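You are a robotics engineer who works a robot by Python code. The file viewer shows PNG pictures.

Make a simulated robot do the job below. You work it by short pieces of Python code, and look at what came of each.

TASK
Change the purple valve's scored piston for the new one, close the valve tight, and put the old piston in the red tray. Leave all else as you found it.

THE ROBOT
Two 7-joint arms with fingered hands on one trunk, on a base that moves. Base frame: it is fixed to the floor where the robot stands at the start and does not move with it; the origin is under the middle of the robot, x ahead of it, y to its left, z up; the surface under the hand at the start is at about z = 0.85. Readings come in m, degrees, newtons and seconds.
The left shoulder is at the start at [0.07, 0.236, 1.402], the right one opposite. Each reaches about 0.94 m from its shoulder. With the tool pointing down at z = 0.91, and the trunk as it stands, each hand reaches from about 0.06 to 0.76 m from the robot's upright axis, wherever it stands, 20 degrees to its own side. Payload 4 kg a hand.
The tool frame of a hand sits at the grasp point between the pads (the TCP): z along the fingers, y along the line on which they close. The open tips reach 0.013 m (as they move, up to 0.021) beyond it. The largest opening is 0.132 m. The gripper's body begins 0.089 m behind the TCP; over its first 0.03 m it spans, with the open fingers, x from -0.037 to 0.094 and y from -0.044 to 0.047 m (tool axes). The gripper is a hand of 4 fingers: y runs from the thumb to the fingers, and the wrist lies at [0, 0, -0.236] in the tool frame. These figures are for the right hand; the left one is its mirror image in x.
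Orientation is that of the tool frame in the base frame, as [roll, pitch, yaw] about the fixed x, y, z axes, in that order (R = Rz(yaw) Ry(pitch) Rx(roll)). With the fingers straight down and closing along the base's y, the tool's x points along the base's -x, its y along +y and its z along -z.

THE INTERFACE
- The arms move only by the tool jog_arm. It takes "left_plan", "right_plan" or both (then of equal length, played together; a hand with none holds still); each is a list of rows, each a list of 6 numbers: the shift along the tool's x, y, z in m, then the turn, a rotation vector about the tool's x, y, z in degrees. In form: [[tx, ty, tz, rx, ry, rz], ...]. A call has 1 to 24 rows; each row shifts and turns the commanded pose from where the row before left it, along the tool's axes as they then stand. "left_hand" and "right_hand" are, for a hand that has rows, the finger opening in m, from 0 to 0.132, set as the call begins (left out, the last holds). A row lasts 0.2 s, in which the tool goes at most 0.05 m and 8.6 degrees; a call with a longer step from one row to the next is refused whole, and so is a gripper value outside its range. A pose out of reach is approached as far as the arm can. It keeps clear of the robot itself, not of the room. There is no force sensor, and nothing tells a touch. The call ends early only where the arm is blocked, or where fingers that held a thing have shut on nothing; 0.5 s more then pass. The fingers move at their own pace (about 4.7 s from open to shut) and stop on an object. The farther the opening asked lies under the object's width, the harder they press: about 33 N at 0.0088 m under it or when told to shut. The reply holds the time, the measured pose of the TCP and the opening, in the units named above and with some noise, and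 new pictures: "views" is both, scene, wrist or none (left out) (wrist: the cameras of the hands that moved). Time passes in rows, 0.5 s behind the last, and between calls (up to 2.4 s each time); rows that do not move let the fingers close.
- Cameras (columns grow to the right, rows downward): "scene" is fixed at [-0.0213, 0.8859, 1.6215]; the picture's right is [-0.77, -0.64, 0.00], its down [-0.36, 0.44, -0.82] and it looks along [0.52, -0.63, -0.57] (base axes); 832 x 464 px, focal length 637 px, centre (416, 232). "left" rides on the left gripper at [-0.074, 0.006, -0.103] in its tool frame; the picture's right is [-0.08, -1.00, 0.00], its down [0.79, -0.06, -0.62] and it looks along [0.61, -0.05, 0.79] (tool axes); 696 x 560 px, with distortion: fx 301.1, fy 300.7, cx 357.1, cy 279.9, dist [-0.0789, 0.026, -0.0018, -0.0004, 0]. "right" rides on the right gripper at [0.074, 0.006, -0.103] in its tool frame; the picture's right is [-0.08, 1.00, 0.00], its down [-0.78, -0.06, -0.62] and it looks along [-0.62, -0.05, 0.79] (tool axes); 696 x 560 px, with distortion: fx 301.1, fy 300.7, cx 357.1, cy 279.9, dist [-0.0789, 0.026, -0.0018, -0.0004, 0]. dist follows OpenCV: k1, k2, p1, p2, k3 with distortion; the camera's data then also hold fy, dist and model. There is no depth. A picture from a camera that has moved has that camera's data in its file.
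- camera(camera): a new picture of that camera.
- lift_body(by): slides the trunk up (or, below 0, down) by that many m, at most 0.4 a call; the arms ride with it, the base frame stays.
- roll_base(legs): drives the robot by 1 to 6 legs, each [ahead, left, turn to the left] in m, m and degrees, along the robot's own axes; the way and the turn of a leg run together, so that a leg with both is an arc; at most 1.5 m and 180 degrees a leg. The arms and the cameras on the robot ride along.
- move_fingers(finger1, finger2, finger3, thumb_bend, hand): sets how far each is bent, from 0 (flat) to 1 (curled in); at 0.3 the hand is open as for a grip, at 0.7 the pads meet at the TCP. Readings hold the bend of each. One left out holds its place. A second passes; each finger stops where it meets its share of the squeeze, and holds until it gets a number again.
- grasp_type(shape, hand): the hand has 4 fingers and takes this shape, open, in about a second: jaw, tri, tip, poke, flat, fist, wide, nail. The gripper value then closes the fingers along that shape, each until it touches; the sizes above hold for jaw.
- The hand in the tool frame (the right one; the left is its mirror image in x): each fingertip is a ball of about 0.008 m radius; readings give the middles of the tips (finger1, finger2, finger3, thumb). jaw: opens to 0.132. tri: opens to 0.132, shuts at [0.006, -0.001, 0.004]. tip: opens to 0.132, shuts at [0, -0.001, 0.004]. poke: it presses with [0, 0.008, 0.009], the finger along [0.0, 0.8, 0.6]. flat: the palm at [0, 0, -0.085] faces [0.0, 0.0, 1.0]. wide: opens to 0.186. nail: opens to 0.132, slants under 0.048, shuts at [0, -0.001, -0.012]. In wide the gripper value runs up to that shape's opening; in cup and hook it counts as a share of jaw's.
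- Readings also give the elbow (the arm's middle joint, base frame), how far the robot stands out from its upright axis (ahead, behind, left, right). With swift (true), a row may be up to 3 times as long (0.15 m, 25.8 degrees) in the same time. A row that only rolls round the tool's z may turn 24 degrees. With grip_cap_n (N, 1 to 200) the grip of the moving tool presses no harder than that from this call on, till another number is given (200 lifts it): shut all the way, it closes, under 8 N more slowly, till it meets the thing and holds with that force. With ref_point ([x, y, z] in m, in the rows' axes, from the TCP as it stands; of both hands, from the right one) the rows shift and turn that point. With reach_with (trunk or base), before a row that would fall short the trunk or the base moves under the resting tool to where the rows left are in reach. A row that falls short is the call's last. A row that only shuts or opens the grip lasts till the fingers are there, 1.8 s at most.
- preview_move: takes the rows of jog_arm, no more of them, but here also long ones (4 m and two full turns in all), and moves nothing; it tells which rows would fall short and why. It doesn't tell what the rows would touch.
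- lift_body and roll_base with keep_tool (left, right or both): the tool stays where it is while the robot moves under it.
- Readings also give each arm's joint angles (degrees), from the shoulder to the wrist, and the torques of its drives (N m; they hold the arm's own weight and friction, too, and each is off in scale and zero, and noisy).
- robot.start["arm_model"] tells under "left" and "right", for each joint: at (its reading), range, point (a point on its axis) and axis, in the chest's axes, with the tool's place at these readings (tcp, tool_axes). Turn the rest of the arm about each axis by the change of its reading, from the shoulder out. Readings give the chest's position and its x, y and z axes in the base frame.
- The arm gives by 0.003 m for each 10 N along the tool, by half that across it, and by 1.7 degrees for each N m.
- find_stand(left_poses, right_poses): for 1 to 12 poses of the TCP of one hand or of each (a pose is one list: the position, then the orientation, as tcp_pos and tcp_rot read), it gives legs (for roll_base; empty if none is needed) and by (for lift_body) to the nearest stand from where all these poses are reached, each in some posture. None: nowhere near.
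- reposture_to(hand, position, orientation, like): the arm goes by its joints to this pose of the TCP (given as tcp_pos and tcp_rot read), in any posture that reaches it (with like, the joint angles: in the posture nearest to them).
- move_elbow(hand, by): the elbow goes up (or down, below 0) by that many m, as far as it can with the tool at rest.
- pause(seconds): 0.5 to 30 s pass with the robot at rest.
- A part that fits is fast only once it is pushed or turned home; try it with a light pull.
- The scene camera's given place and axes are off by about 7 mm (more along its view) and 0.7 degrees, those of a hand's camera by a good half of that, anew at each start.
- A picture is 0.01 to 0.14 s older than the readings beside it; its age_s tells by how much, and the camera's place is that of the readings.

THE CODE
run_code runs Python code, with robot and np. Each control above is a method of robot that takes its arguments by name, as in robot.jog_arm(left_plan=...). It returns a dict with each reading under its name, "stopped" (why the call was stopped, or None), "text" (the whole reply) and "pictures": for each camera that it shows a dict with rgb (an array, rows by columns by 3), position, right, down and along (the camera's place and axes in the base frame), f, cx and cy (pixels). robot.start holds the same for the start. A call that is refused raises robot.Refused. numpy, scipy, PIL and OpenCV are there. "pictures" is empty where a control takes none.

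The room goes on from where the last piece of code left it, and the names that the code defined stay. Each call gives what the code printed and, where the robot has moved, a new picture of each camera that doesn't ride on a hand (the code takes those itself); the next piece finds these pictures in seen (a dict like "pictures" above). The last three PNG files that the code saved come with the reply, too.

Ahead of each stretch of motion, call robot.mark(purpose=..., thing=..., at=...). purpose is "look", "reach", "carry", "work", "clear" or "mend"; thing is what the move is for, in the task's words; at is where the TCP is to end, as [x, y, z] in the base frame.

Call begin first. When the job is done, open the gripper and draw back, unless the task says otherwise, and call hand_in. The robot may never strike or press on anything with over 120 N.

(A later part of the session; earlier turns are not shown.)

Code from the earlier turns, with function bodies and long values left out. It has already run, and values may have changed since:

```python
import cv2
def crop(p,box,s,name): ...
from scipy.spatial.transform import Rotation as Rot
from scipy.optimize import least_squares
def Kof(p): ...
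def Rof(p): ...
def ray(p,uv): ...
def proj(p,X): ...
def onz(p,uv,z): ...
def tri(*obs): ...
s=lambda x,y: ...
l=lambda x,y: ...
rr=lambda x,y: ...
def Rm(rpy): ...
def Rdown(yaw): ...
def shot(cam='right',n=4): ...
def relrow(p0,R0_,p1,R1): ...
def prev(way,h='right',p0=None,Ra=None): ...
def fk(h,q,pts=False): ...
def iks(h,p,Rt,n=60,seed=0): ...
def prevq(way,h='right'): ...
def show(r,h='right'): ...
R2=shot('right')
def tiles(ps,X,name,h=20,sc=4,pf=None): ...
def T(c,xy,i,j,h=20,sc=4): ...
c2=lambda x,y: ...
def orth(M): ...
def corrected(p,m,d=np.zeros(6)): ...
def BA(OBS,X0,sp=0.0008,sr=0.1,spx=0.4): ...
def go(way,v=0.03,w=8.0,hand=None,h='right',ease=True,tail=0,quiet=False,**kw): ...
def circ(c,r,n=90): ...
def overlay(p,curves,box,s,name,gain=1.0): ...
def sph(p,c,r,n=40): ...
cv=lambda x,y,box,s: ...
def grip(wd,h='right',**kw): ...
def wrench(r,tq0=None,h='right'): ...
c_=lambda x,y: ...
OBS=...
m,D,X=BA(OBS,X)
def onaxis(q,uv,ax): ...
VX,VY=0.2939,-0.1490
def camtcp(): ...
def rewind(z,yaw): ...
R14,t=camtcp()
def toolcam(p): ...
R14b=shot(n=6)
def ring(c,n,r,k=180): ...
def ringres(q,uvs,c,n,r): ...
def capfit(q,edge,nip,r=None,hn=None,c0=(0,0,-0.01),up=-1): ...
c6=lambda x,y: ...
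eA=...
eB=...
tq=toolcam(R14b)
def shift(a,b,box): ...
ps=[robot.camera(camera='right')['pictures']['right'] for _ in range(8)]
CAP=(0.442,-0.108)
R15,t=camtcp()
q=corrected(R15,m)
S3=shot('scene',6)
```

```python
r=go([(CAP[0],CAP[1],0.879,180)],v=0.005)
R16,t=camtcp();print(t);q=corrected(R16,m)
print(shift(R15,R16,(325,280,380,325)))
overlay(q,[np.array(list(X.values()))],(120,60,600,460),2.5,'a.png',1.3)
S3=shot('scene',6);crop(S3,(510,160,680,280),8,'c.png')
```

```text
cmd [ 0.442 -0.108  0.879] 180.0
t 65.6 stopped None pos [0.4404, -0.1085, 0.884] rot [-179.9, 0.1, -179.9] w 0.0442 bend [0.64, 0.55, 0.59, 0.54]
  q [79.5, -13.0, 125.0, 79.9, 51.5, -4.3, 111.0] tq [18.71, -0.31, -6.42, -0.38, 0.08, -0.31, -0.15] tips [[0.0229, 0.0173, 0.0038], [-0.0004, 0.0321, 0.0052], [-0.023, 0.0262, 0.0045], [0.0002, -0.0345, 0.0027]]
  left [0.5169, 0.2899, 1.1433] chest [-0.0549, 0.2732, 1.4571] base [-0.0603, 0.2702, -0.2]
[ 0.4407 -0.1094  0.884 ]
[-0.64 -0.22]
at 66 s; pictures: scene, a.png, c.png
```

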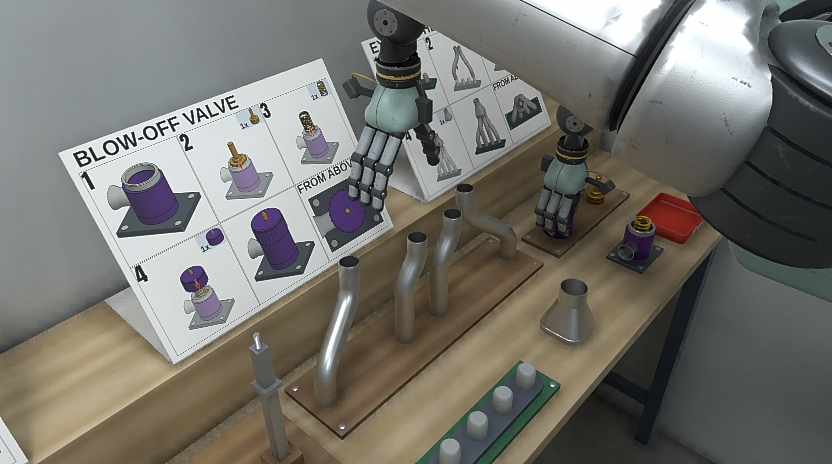

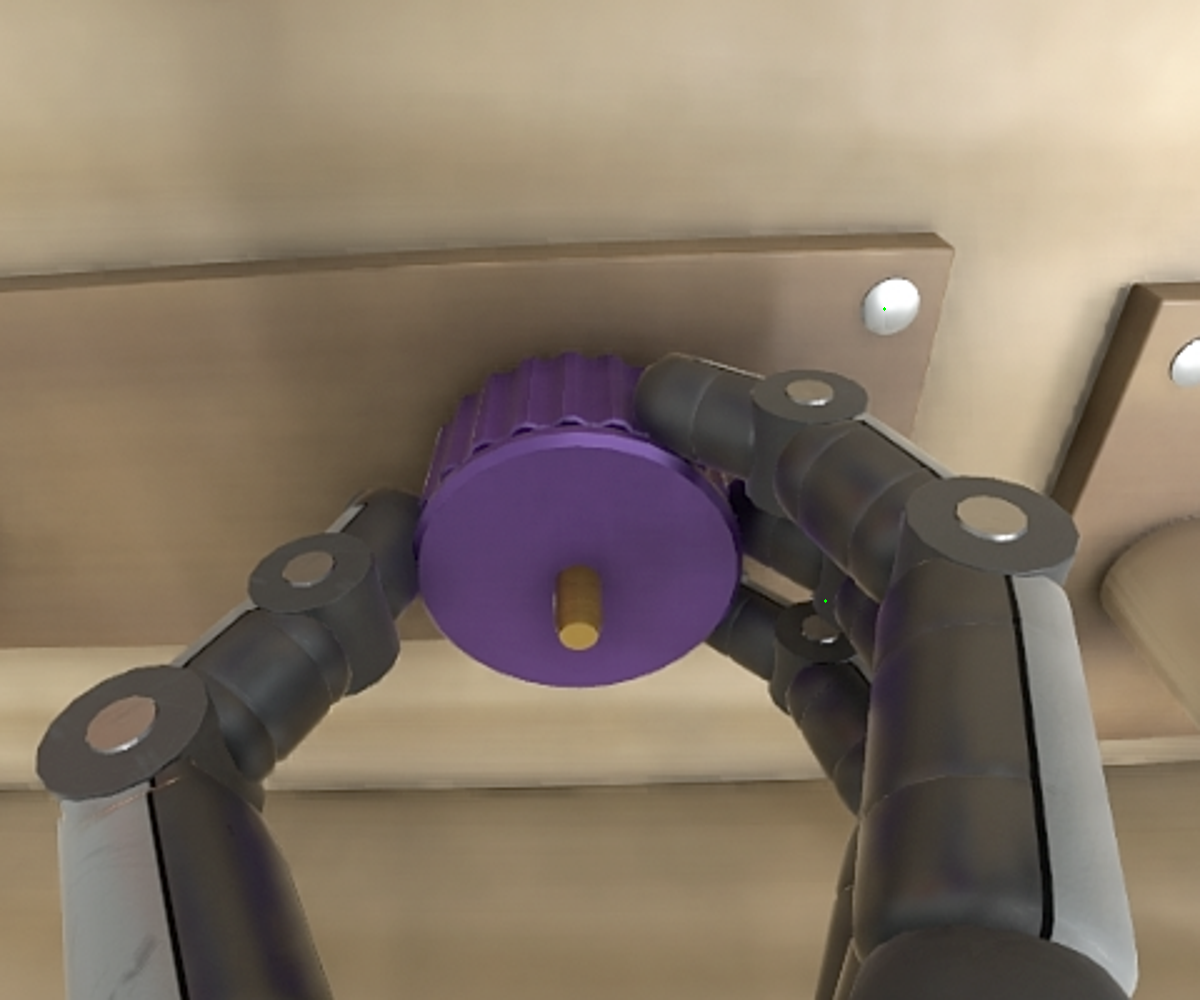

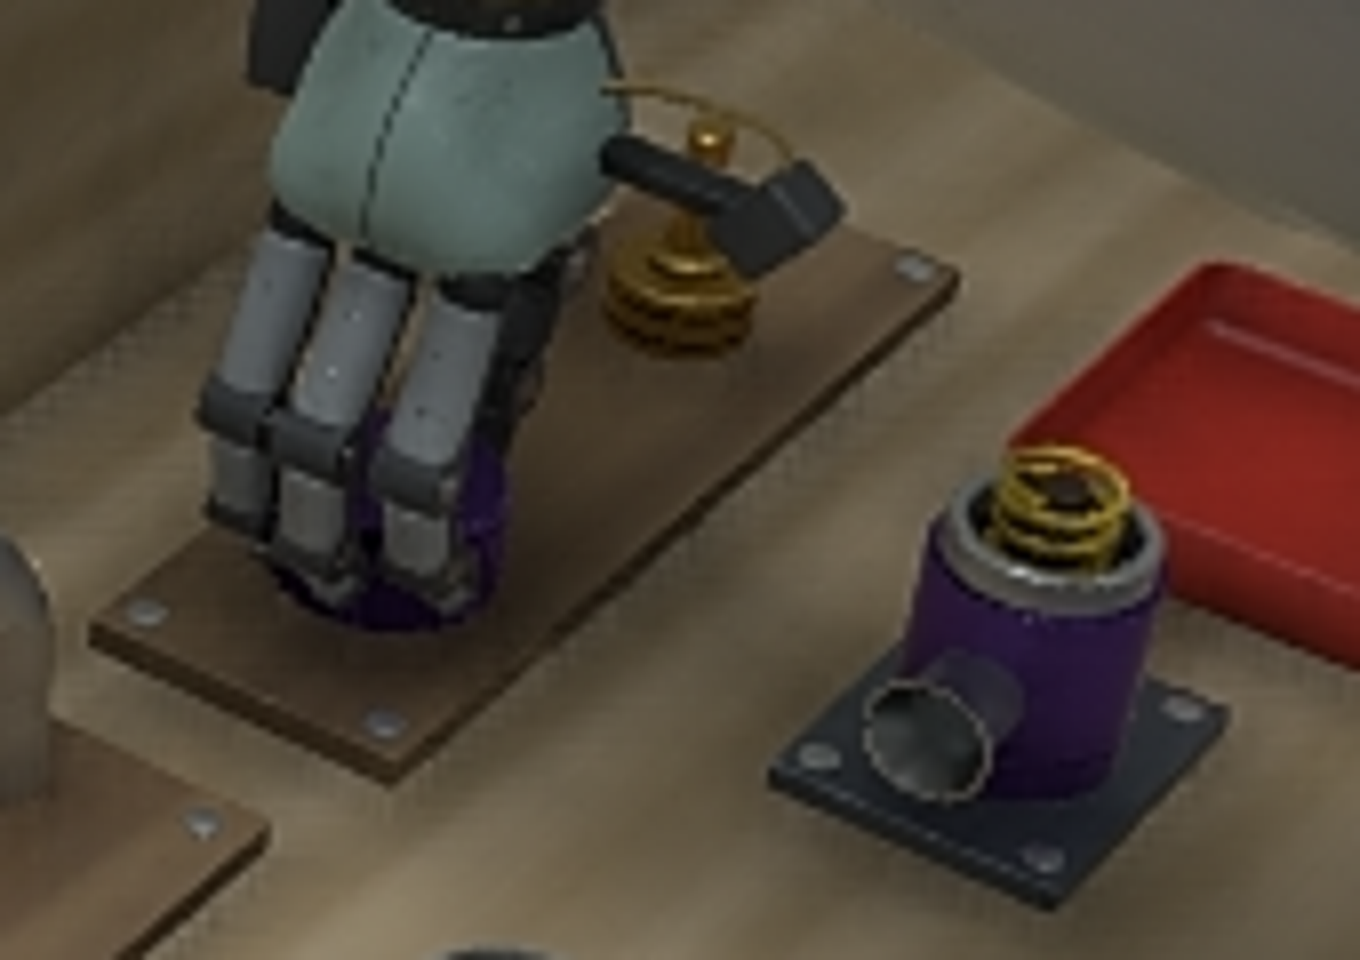

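```python
robot.mark(purpose='clear',thing="purple valve's cap",at=[0.41,-0.12,0.96])
r=go([(CAP[0],CAP[1],0.882,180)],hand=0.078,tail=4)
R17,t=camtcp();print(t)
r=go([(CAP[0],CAP[1],0.925,180),(0.41,-0.12,0.96,180)],v=0.022)
R18,t=camtcp();print(t)
robot.mark(purpose='reach',thing="valve spring",at=[VX,VY,0.933])
r=robot.grasp_type(shape='tip',hand='right');show(r)
r=go([(0.33,-0.143,0.975,180),(VX,VY,0.965,180)],v=0.015,hand=0.05)
R19,t=camtcp();print(t);q=corrected(R19,m)
overlay(q,[np.array(list(X.values()))],(0,0,696,560),2,'a.png',1.3)
overlay(q,[],(260,100,440,300),6,'b.png',1.5)
overlay(corrected(R18,m),[np.array(list(X.values()))],(0,0,696,560),2,'c.png',1.3)
```

```text
cmd [ 0.442 -0.108  0.882] 180.0
t 67.0 stopped None pos [0.4417, -0.1079, 0.8843] rot [-179.8, 0.0, -179.9] w 0.077 bend [0.47, 0.46, 0.47, 0.47]
  q [79.6, -13.3, 125.0, 80.2, 51.5, -4.2, 111.1] tq [21.06, -0.39, -8.12, 0.69, -0.12, -0.14, -0.11] tips [[0.0233, 0.0463, 0.0043], [0.0001, 0.0478, 0.0055], [-0.0235, 0.0472, 0.0045], [-0.0002, -0.0501, 0.0027]]
  left [0.5178, 0.2897, 1.1435] chest [-0.054, 0.2726, 1.4562] base [-0.0603, 0.2702, -0.2]
[ 0.4419 -0.109   0.8837]
cmd [ 0.41 -0.12  0.96] 180.0
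t 68.7 stopped None pos [0.4102, -0.1193, 0.9626] rot [-179.8, 0.0, -179.9] w 0.0781 bend [0.47, 0.46, 0.46, 0.46]
  q [88.4, -16.8, 122.0, 97.0, 57.8, -5.5, 100.6] tq [19.54, -0.1, -9.09, 0.38, -0.02, -0.02, -0.12] tips [[0.0232, 0.0468, 0.005], [-0.0003, 0.0471, 0.0056], [-0.0235, 0.0472, 0.0045], [-0.0001, -0.0495, 0.0032]]
  left [0.518, 0.2898, 1.1434] chest [-0.054, 0.2727, 1.4563] base [-0.0603, 0.2702, -0.2]
[ 0.4083 -0.1199  0.9627]
t 69.6 stopped None pos [0.4099, -0.1194, 0.9623] rot [-179.9, 0.0, -179.9] w 0.131 bend [0.01, 0.3, 0.04, 0.32]
  q [88.3, -16.8, 122.0, 97.0, 57.8, -5.4, 100.6] tq [19.73, -0.34, -9.28, 0.59, -0.03, -0.13, -0.18] tips [[0.0229, 0.1033, -0.012], [-0.0009, 0.0742, 0.005], [-0.0236, 0.0992, -0.0106], [-0.0007, -0.0722, 0.005]]
  left [0.5179, 0.2897, 1.1434] chest [-0.054, 0.2726, 1.4563] base [-0.0603, 0.2702, -0.2]
cmd [ 0.2939 -0.149   0.965 ] 180.0
t 72.0 stopped None pos [0.2922, -0.151, 0.9652] rot [-179.9, 0.0, -179.9] w 0.05 bend [0.02, 0.55, 0.0, 0.55]
  q [85.4, -13.3, 120.8, 114.1, 62.1, -16.8, 81.9] tq [17.16, -0.14, -8.28, 2.32, -0.16, -0.08, -0.09] tips [[0.023, 0.101, -0.0098], [0.0003, 0.0328, 0.0052], [-0.0228, 0.1029, -0.0125], [-0.0007, -0.0358, 0.0028]]
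  left [0.5177, 0.2895, 1.1435] chest [-0.0533, 0.2733, 1.4572] base [-0.0603, 0.2702, -0.2]
[ 0.2924 -0.1497  0.9665]
at 72 s; pictures: scene, a.png, b.png, c.png
```

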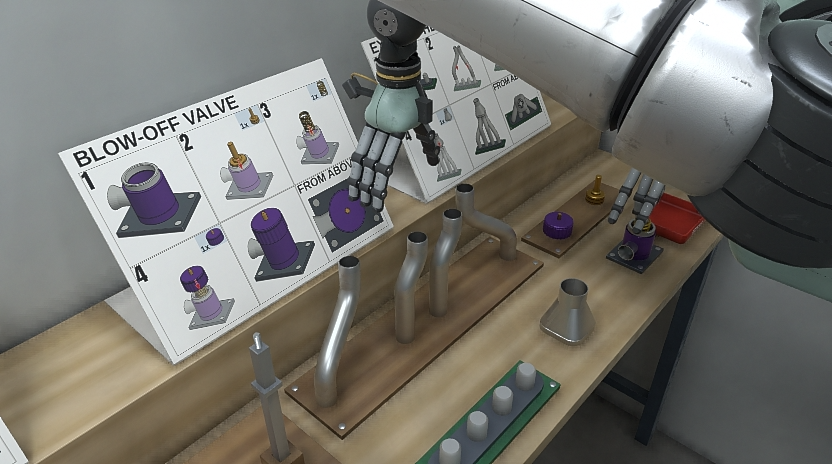

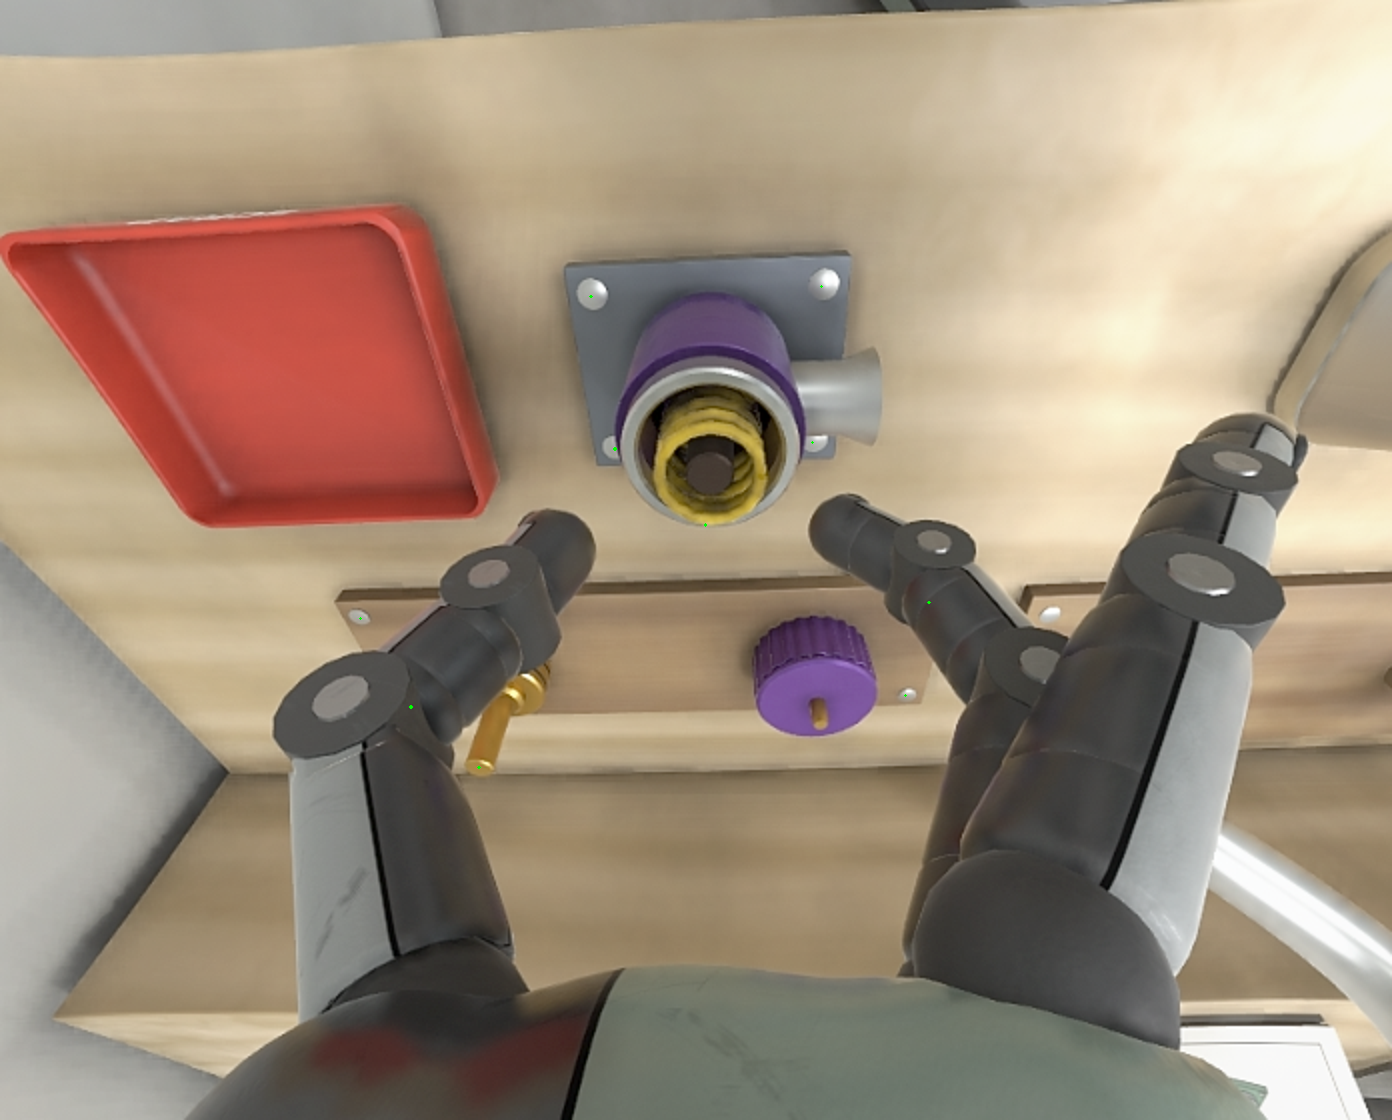

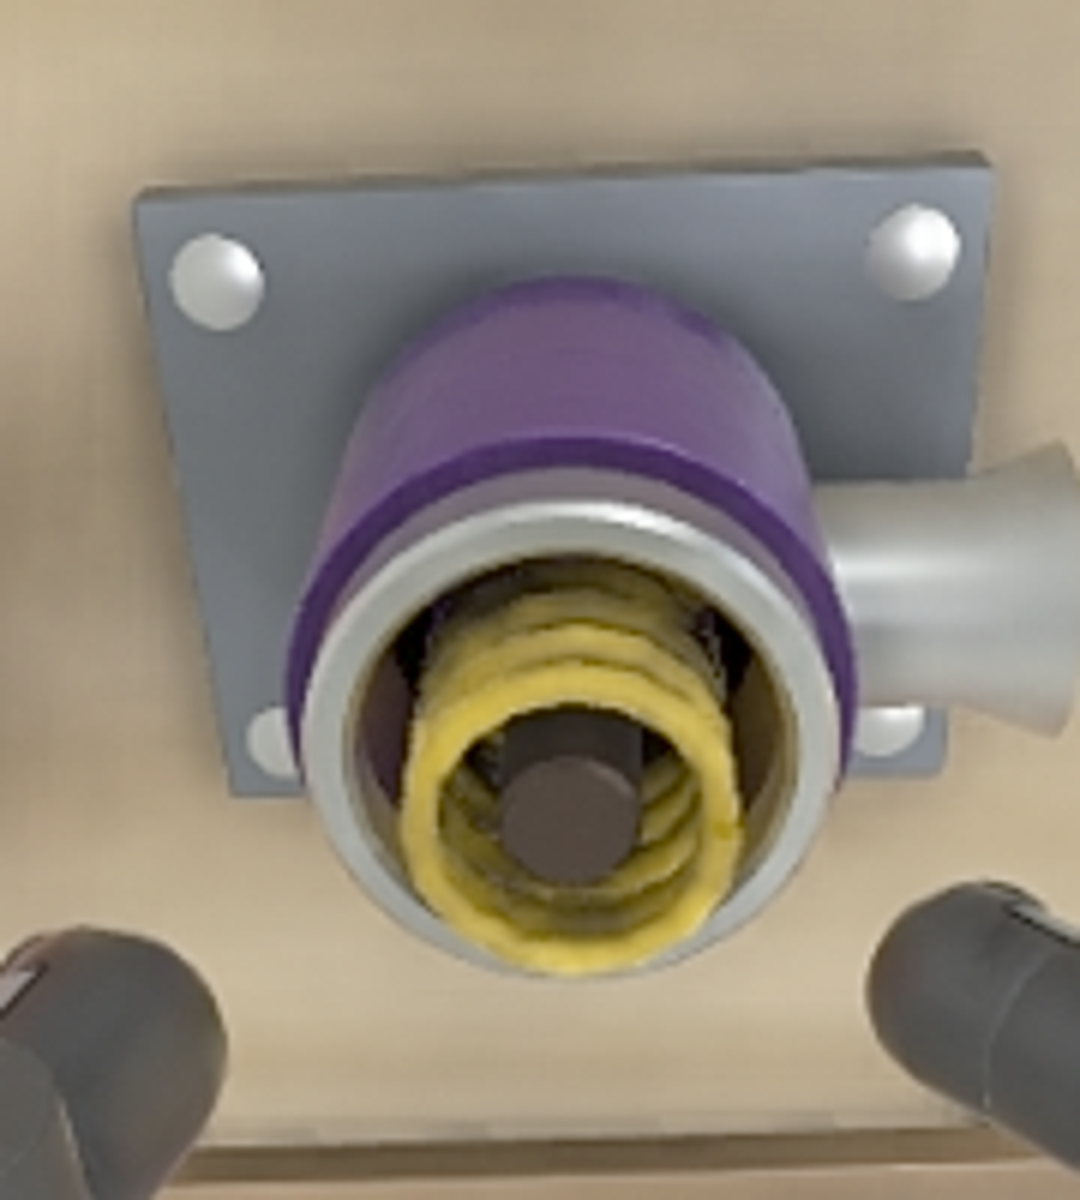

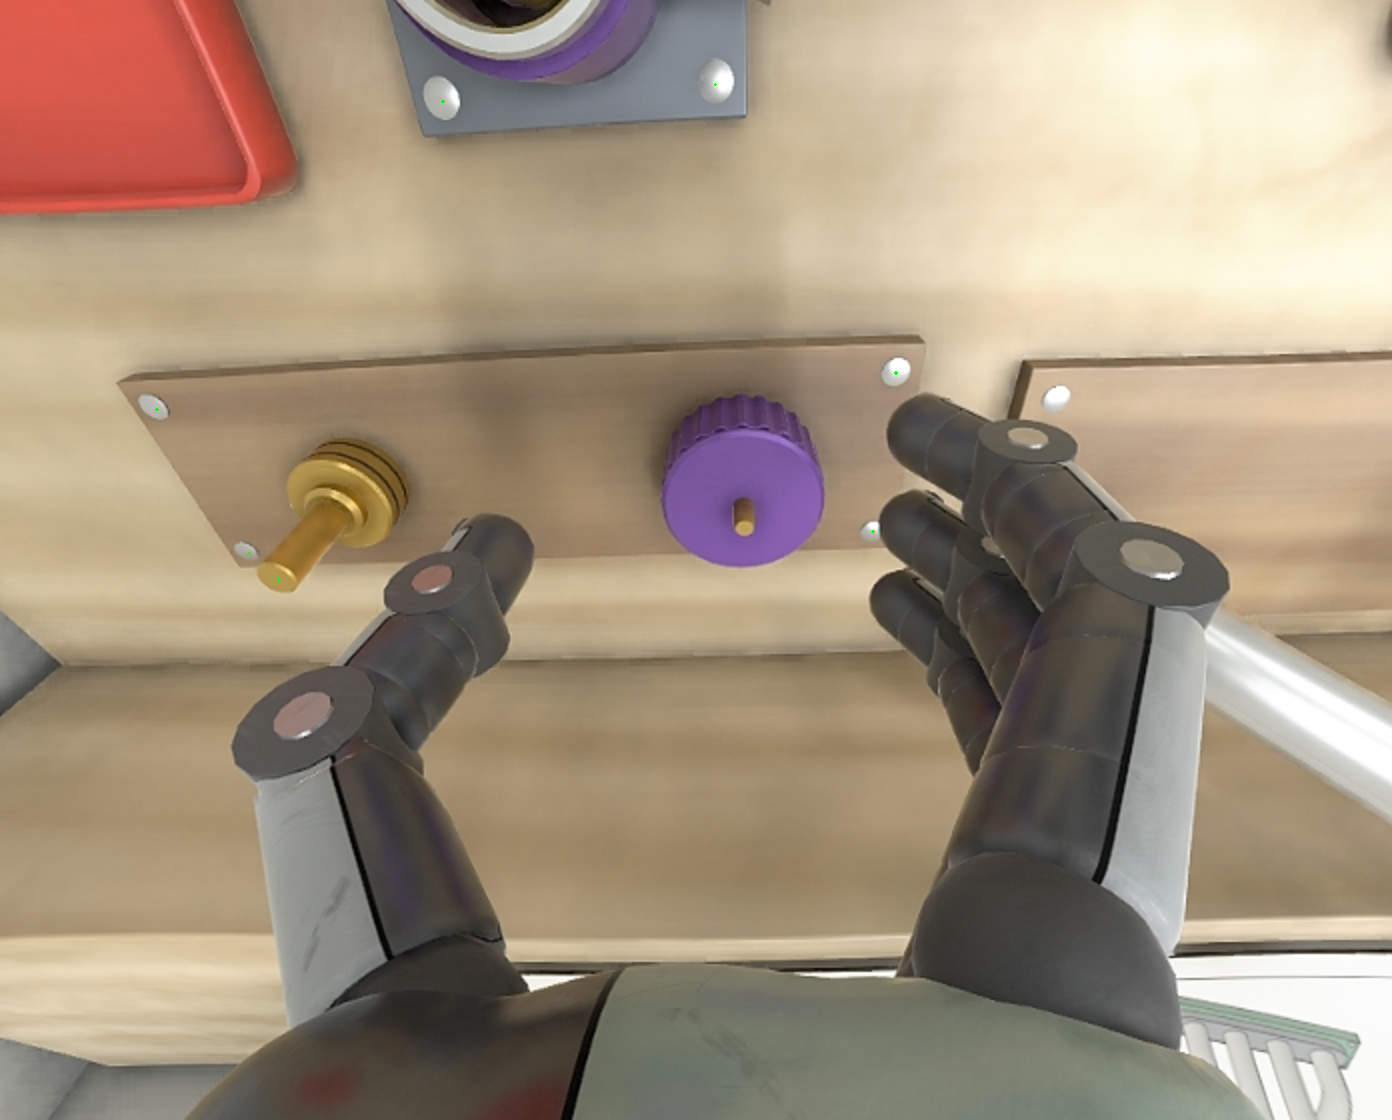

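```python
h2=lambda x,y:(x/2-.5,y/2-.5)
c6=lambda x,y:cv(x,y,(260,100),6)
X['capnip']=np.array([0.446,-0.109,0.9])
OBS+=[(R18,{'pFR':h2(441.5,97.5),'pFL':h2(716,80),'bNR':h2(153.5,406.5),'bFR':h2(246,551),'bNL':h2(896,371.5),'stem':h2(277,577),'capnip':h2(744.5,525.5)}),
(R19,{'pNR':c6(217,281),'pNL':c6(913,252),'bNR':h2(359.5,617),'bFL':h2(907,694.5),'stem':h2(480,768),'capnip':h2(821,723.5)})]
m,D,X=BA(OBS,X)
q19=corrected(R19,m,D[-1]);q18=corrected(R18,m,D[-2]);print(q19['tcp'])
VC=(np.mean([X[k] for k in ('pFR','pNR','pFL','pNL')],0)+X['nip'])/2;print(VC)
def axisring(q,uvs,ax,z0=0.92,r0=0.02,freey=True):
    def f(x): return np.r_[ringres(q,uvs,np.array([ax[0],ax[1]+x[2],x[0]]),np.array([0,0,1.]),x[1]),x[2]*(0.01 if freey else 100)]*1e3
    s_=least_squares(f,[z0,r0,0],x_scale=0.001);return s_.x,s_.fun.std()
print('body shoulder',axisring(q19,[c6(*a) for a in [(580,436),(450,461),(350,540),(300,630),(287,700),(700,464),(800,550),(857,700)]],VC,0.91,0.028))
print('collar in',axisring(q19,[c6(*a) for a in [(575,545),(450,578),(370,660),(342,755),(370,850),(700,580),(775,665),(800,750),(775,845)]],VC))
print('collar out',axisring(q19,[c6(*a) for a in [(575,500),(450,530),(345,620),(300,760),(340,870),(440,950),(575,982),(700,950),(805,860),(842,745),(800,620),(700,530)]],VC))
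print('spring out',axisring(q19,[c6(*a) for a in [(575,661),(460,703),(401,820),(450,925),(575,974),(690,930),(741,830),(700,715)]],VC,0.93,0.015))
print('spring in',axisring(q19,[c6(*a) for a in [(575,703),(480,735),(439,815),(475,895),(575,935),(665,900),(703,815),(670,740)]],VC,0.93,0.012))
print('stem',axisring(q19,[c6(*a) for a in [(570,755),(498,820),(568,884),(639,820),(520,774),(620,774)]],VC,0.93,0.006))
overlay(q18,[],(120,210,220,310),10,'a.png',1.3)
```

```text
cost 18.654451139402084 mount mm [6.0768 2.7912 0.0079] +- [0.5798 0.4379 2.9833] deg [-0.3155  0.0831 -0.0677] [0.131  0.1119 0.1315]
pFR [ 0.3215 -0.1887  0.8559] [0.0004 0.0004 0.0031]
pNR [ 0.2633 -0.1871  0.8561] [0.0004 0.0004 0.0031]
pFL [ 0.324  -0.1107  0.856 ] [0.0004 0.0004 0.0031]
pNL [ 0.2658 -0.109   0.8557] [0.0004 0.0004 0.0031]
bNR [ 0.4029 -0.3321  0.8582] [0.0007 0.0006 0.0031]
bFR [ 0.4727 -0.3344  0.8583] [0.0008 0.0007 0.0031]
bNL [ 0.4116 -0.0527  0.8582] [0.0006 0.0006 0.0031]
bFL [ 0.4809 -0.0551  0.8582] [0.0008 0.0008 0.0031]
stem [ 0.4413 -0.2638  0.9197] [0.0006 0.0006 0.0031]
nip [ 0.2937 -0.1491  0.9523] [0.0004 0.0004 0.003 ]
capnip [ 0.4453 -0.1096  0.9001] [0.0012 0.0006 0.0033]
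[[ 0.11 -0.11  0.62  0.03 -0.02  0.05]
 [-0.44  0.52 -0.44  0.05  0.03  0.02]
 [-0.36 -0.15  0.3   0.01 -0.02 -0.  ]
 [ 0.73 -0.07 -0.36  0.03  0.03  0.01]
 [-0.25 -0.34 -0.23 -0.01  0.04  0.03]
 [-0.15  0.3  -0.19  0.01 -0.   -0.01]
 [-0.53  0.41  0.33 -0.02 -0.02 -0.06]
 [ 0.1  -0.28  0.36 -0.02  0.01 -0.11]
 [-0.31  0.22  0.18  0.01  0.02 -0.01]
 [ 0.49  0.19 -0.03 -0.   -0.02  0.08]
 [ 0.6  -0.69 -0.53  0.01 -0.03  0.02]]
[ 0.293  -0.1504  0.966 ]
[ 0.2937 -0.149   0.9041]
body shoulder (array([0.9096, 0.0275, 0.0001]), np.float64(0.21369419258107383))
collar in (array([0.9193, 0.0212, 0.0001]), np.float64(0.16437179005315808))
collar out (array([0.9186, 0.025 , 0.    ]), np.float64(0.23487451339454468))
spring out (array([0.9304, 0.0153, 0.0002]), np.float64(0.2863181099482096))
spring in (array([0.9298, 0.0117, 0.0002]), np.float64(0.08012468565474304))
stem (array([ 0.9293,  0.0064, -0.0001]), np.float64(0.12715896367368426))
at 72 s; pictures: a.png
```

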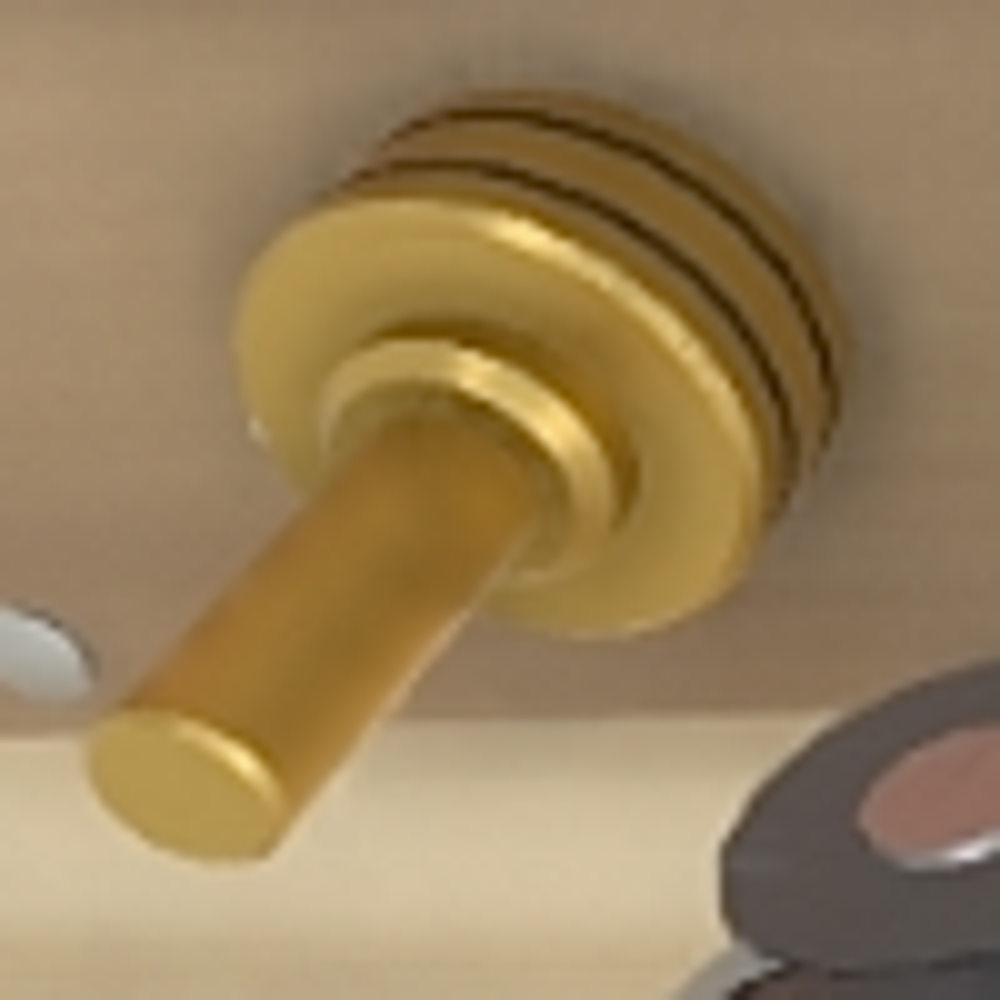

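```python
tq=toolcam(R19)
overlay(tq,[sph(tq,np.array([0,0.0328,0.005]),0.008),sph(tq,np.array([0,-0.0352,0.004]),0.008),sph(tq,np.array([0,-0.0352,0.004]),0.0095)],(230,225,480,325),6,'a.png',1.5)
tq=toolcam(R2)
overlay(tq,[sph(tq,np.array([x,0.074,0.005]),0.008) for x in (-0.023,0,0.023)]+[sph(tq,np.array([0,-0.0755,0.004]),0.0095)],(150,180,570,340),3.6,'b.png',1.5)
c10=lambda x,y:cv(x,y,(120,210),10)
ST=X['stem']
print('head top',axisring(q18,[c10(*a) for a in [(400,197),(280,240),(234,350),(275,460),(600,637),(720,595),(760,490),(700,340),(560,228)]],ST,0.87,0.02))
print('head bottom',axisring(q18,[c10(*a) for a in [(520,88),(440,105),(650,120),(780,215),(848,340)]],ST,0.86,0.02,False))
print('stem',axisring(q18,[c10(*a) for a in [(160,707),(86,760),(130,832),(220,862),(288,820),(250,745)]],ST,0.92,0.006))
print('boss',axisring(q18,[c10(*a) for a in [(420,337),(320,410),(612,500),(540,385),(530,580)]],ST,0.88,0.011))
```

```text
head top (array([0.8766, 0.02  , 0.0003]), np.float64(0.2714008657263642))
head bottom (array([0.859 , 0.0197, 0.    ]), np.float64(0.11965093038592102))
stem (array([0.9197, 0.0067, 0.0001]), np.float64(0.26758321279965397))
boss (array([ 0.8815,  0.0109, -0.0001]), np.float64(0.12037776529890588))
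at 72 s; pictures: a.png, b.png
```

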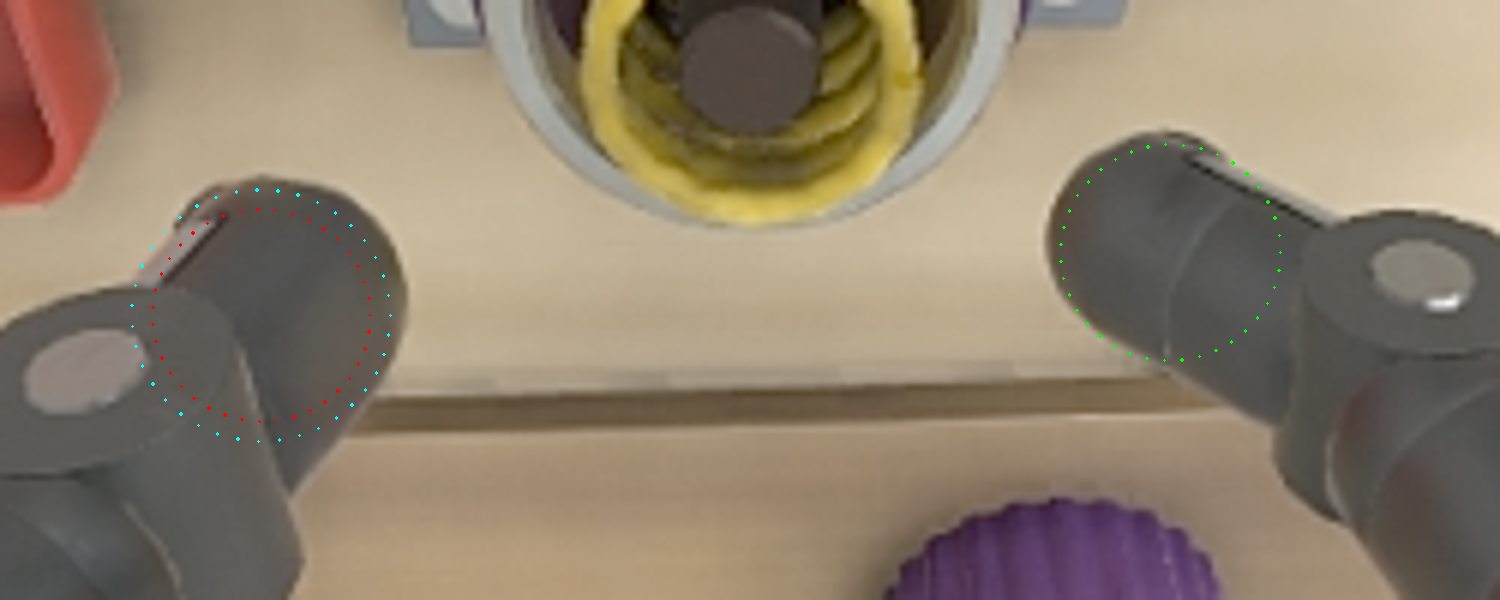

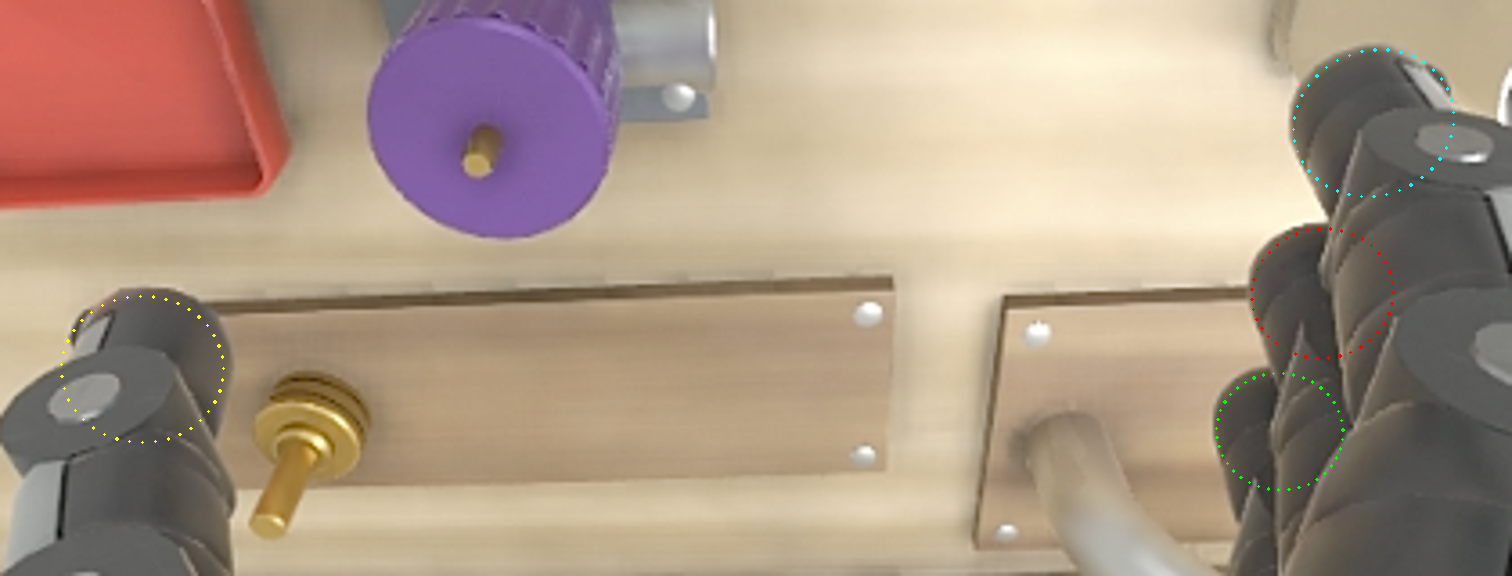

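```python
from scipy.ndimage import map_coordinates, gaussian_filter
def findbolt(q,c,rad,srch=7):
    g=gaussian_filter(q['rgb'].astype(float).mean(2),0.5);u0=proj(q,c)[0]
    best=[]
    for rs in (0.93,1.0,1.07):
        e=proj(q,circ(c,rad*rs,37)[:-1])-u0;nrm=e/np.linalg.norm(e,axis=1)[:,None]
        def sc(d):
            a=u0+d[:,None,:]+e-nrm*0.9;b=u0+d[:,None,:]+e+nrm*0.9
            df=map_coordinates(g,[a[...,1],a[...,0]],order=1)-map_coordinates(g,[b[...,1],b[...,0]],order=1)
            return (np.sign(df)*np.sqrt(abs(df))).mean(1)
        d=np.mgrid[-srch:srch+.1:.2,-srch:srch+.1:.2].reshape(2,-1).T;s_=sc(d);best.append((s_.max(),u0+d[s_.argmax()]))
    return max(best,key=lambda x:x[0])
def locate(p,keys=('pNR','pNL','bNR','bFL'),extra=None,verbose=True):
    q=corrected(p,m);o={}
    for k in keys:
        s_,u=findbolt(q,X[k],0.005 if k[0]=='p' else 0.0047)
        if s_>3.3: o[k]=u
    if extra: o.update(extra)
    def f(d):
        qq=corrected(p,m,d);return np.r_[d[:3]/0.0008,d[3:]/np.radians(0.06),((proj(qq,[X[k] for k in o])-np.array(list(o.values())))/0.35).ravel()]
    s_=least_squares(f,np.zeros(6),x_scale=0.001);q=corrected(p,m,s_.x);q['obs']=o
    if verbose: print('located',q['tcp'],Rot.from_matrix(q['Rt']).as_euler('xyz',degrees=True).round(2),list(o),'res',(s_.fun[6:]*.35).round(1))
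    return q
qq=locate(R19)
r=go([(0.2942,-0.148,0.95,180),(0.2942,-0.148,0.9335,180)],v=0.008,hand=0.04)
R20=shot();q=locate(R20)
VX,VY=0.2937,-0.1490
overlay(q,[np.array(list(X.values())),circ([VX,VY,0.9193],0.0212),circ([VX,VY,0.9304],0.0153)],(240,110,460,340),5.5,'a.png',1.5)
```

```text
located [ 0.2931 -0.1505  0.9658] [-179.96   -0.05 -179.8 ] ['pNR', 'pNL', 'bNR', 'bFL'] res [ 0.2 -0.2 -0.4 -0.2  0.5  0.3 -0.4  0.4]
cmd [ 0.2942 -0.148   0.9335] 180.0
t 73.3 stopped None pos [0.295, -0.1475, 0.9363] rot [180.0, -0.2, -179.8] w 0.04 bend [0.04, 0.58, 0.01, 0.58]
  q [82.1, -12.9, 122.8, 110.0, 59.3, -18.6, 85.6] tq [16.88, -0.46, -8.77, 2.58, -0.07, -0.19, -0.14] tips [[0.0233, 0.0992, -0.0092], [0.0, 0.0271, 0.0051], [-0.0226, 0.1026, -0.0109], [0.0002, -0.0297, 0.0035]]
  left [0.5179, 0.2894, 1.1434] chest [-0.053, 0.2733, 1.4572] base [-0.0603, 0.2702, -0.2]
located [ 0.2942 -0.1494  0.9353] [ 180.     -0.18 -179.71] ['pNR', 'pNL', 'bNR', 'bFL'] res [ 0.1 -0.7 -0.2 -0.2  1.   0.8 -0.7  0.6]
at 73 s; pictures: scene, a.png
```

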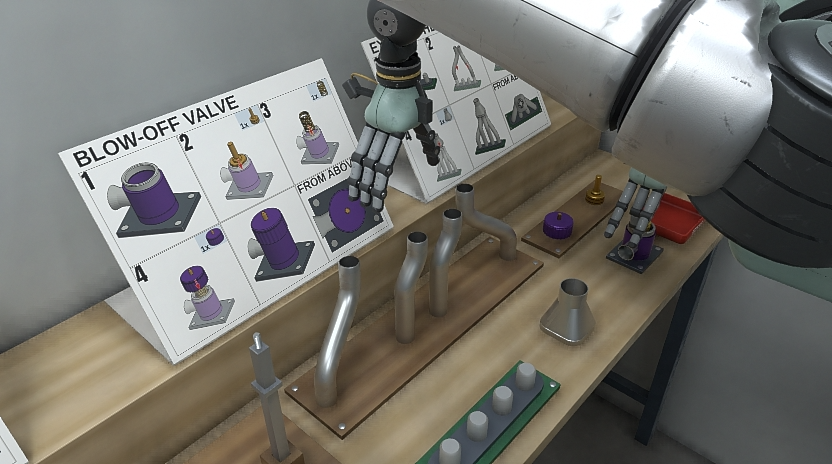

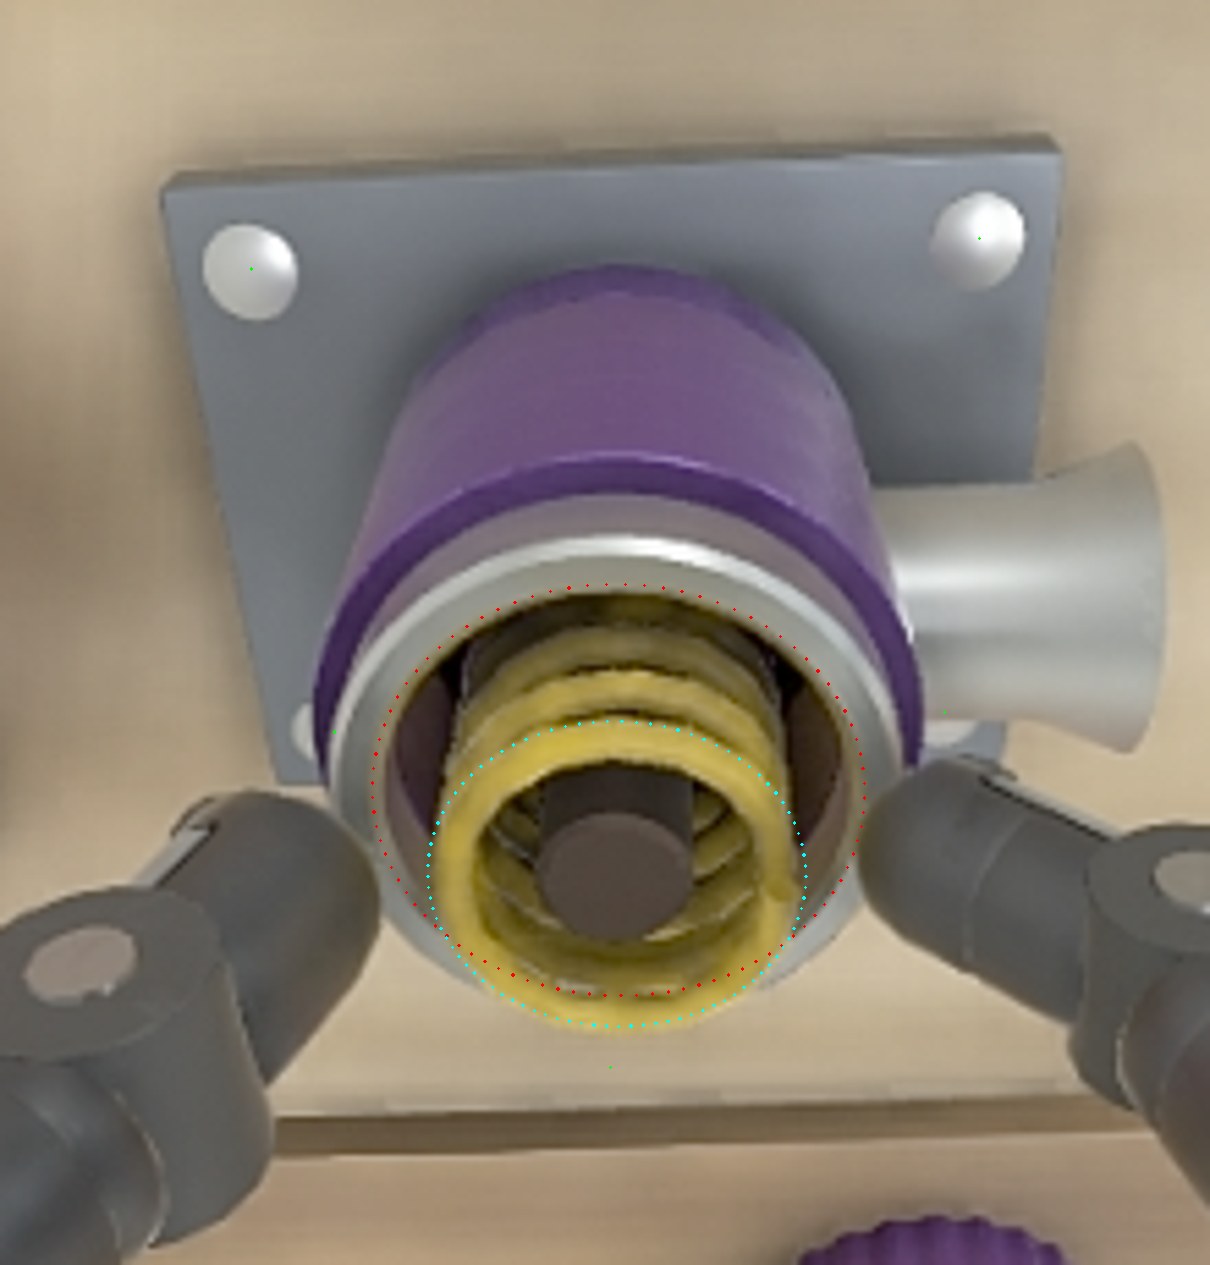

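```python
r=go([(0.2938,-0.1479,0.932,180)],hand=0.0,grip_cap_n=8,tail=3)
R21=shot();q=locate(R21)
overlay(q,[circ([VX,VY,0.9193],0.0212),circ([VX,VY,0.9304],0.0153)],(240,110,460,340),5,'a.png',1.5)
```

```text
cmd [ 0.2938 -0.1479  0.932 ] 180.0
t 74.6 stopped None pos [0.2941, -0.1481, 0.934] rot [180.0, -0.1, -179.8] w 0.0305 bend [0.04, 0.6, 0.05, 0.61]
  q [82.0, -12.8, 122.9, 110.0, 59.2, -18.8, 85.5] tq [16.36, 0.02, -8.16, 2.1, -0.48, -0.23, -0.09] tips [[0.0239, 0.0997, -0.0086], [-0.0002, 0.0241, 0.0042], [-0.0234, 0.0993, -0.0091], [-0.0001, -0.0241, 0.0038]]
  left [0.5177, 0.29, 1.1434] chest [-0.0541, 0.2729, 1.4569] base [-0.0603, 0.2702, -0.2]
located [ 0.2933 -0.1485  0.9337] [ 179.97   -0.05 -179.84] ['pNR', 'pNL', 'bNR', 'bFL'] res [ 0.2 -0.1  0.  -0.1  0.2  0.1 -0.7  0.2]
at 75 s; pictures: scene, a.png
```

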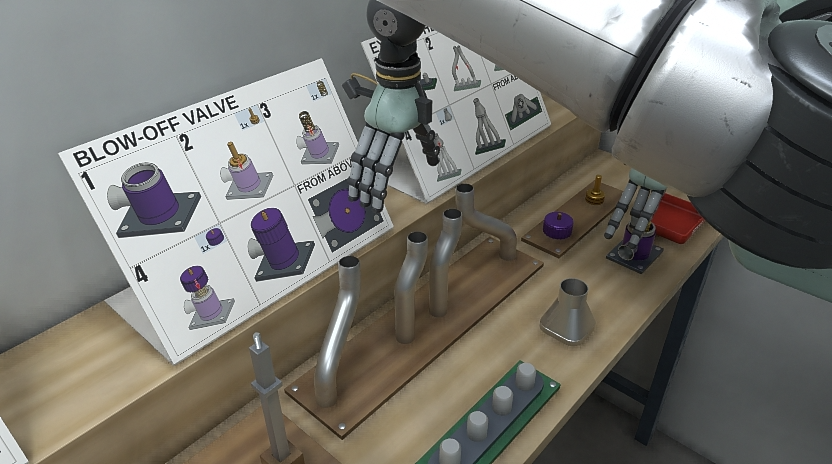

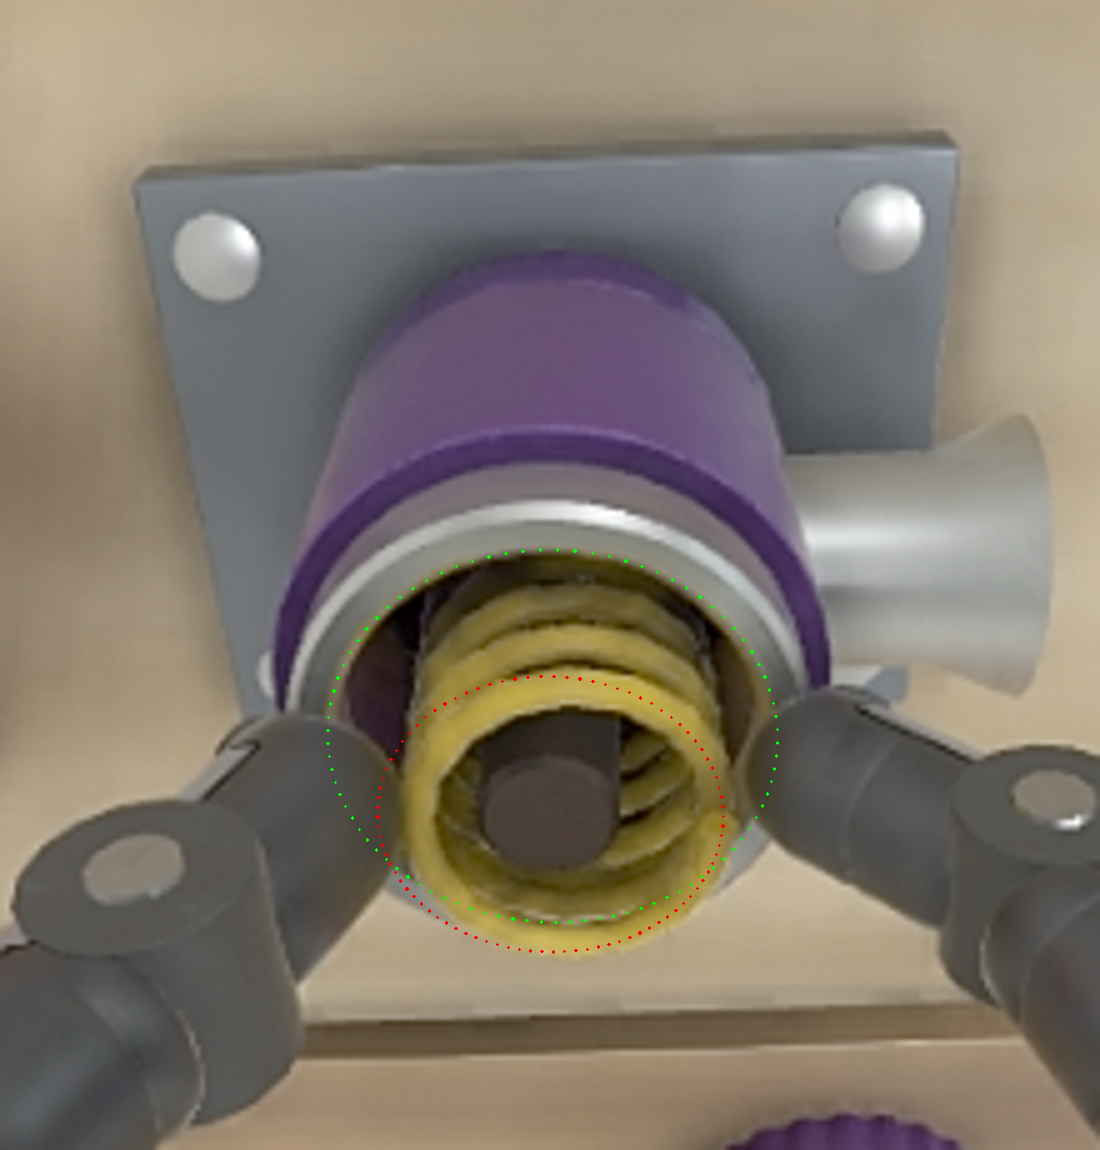

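```python
r=grip(0.0,grip_cap_n=8)
SP=(0.444,-0.188)
robot.mark(purpose='carry',thing="valve spring",at=[SP[0],SP[1],0.904])
r=go([(0.2938,-0.1479,0.95,180)],v=0.005)
R22=shot();q=locate(R22)
overlay(q,[circ([VX,VY,0.9193],0.0212)],(240,110,460,340),5,'a.png',1.5)
```

```text
t 75.3 stopped None pos [0.2941, -0.1479, 0.9341] rot [180.0, -0.1, -179.8] w 0.0295 bend [0.19, 0.6, 0.19, 0.61]
  q [82.0, -12.9, 122.9, 110.0, 59.3, -18.8, 85.5] tq [16.47, 0.38, -8.05, 2.44, -0.44, -0.23, -0.15] tips [[0.0239, 0.0855, -0.0007], [-0.0002, 0.0241, 0.0042], [-0.0225, 0.0858, -0.0002], [0.0001, -0.0244, 0.004]]
  left [0.5177, 0.29, 1.1435] chest [-0.0542, 0.273, 1.4569] base [-0.0603, 0.2702, -0.2]
cmd [ 0.2938 -0.1479  0.95  ] 180.0
t 76.7 stopped None pos [0.2942, -0.1479, 0.9505] rot [-179.9, -0.1, -179.8] w 0.0272 bend [0.26, 0.63, 0.26, 0.62]
  q [83.8, -13.4, 121.7, 112.2, 60.7, -17.7, 83.9] tq [17.46, 0.31, -8.51, 2.76, 0.06, -0.02, -0.17] tips [[0.0229, 0.0779, 0.0041], [-0.0002, 0.0201, 0.0047], [-0.0231, 0.0787, 0.0029], [-0.0005, -0.0224, 0.0032]]
  left [0.5178, 0.2896, 1.1435] chest [-0.0538, 0.2724, 1.4569] base [-0.0603, 0.2701, -0.2]
located [ 0.294  -0.1486  0.9502] [-179.97   -0.11 -179.75] ['pNR', 'pNL', 'bNR', 'bFL'] res [ 0.4 -0.3 -0.3 -0.1  0.5  0.1 -0.6  0.6]
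at 77 s; pictures: scene, a.png
```

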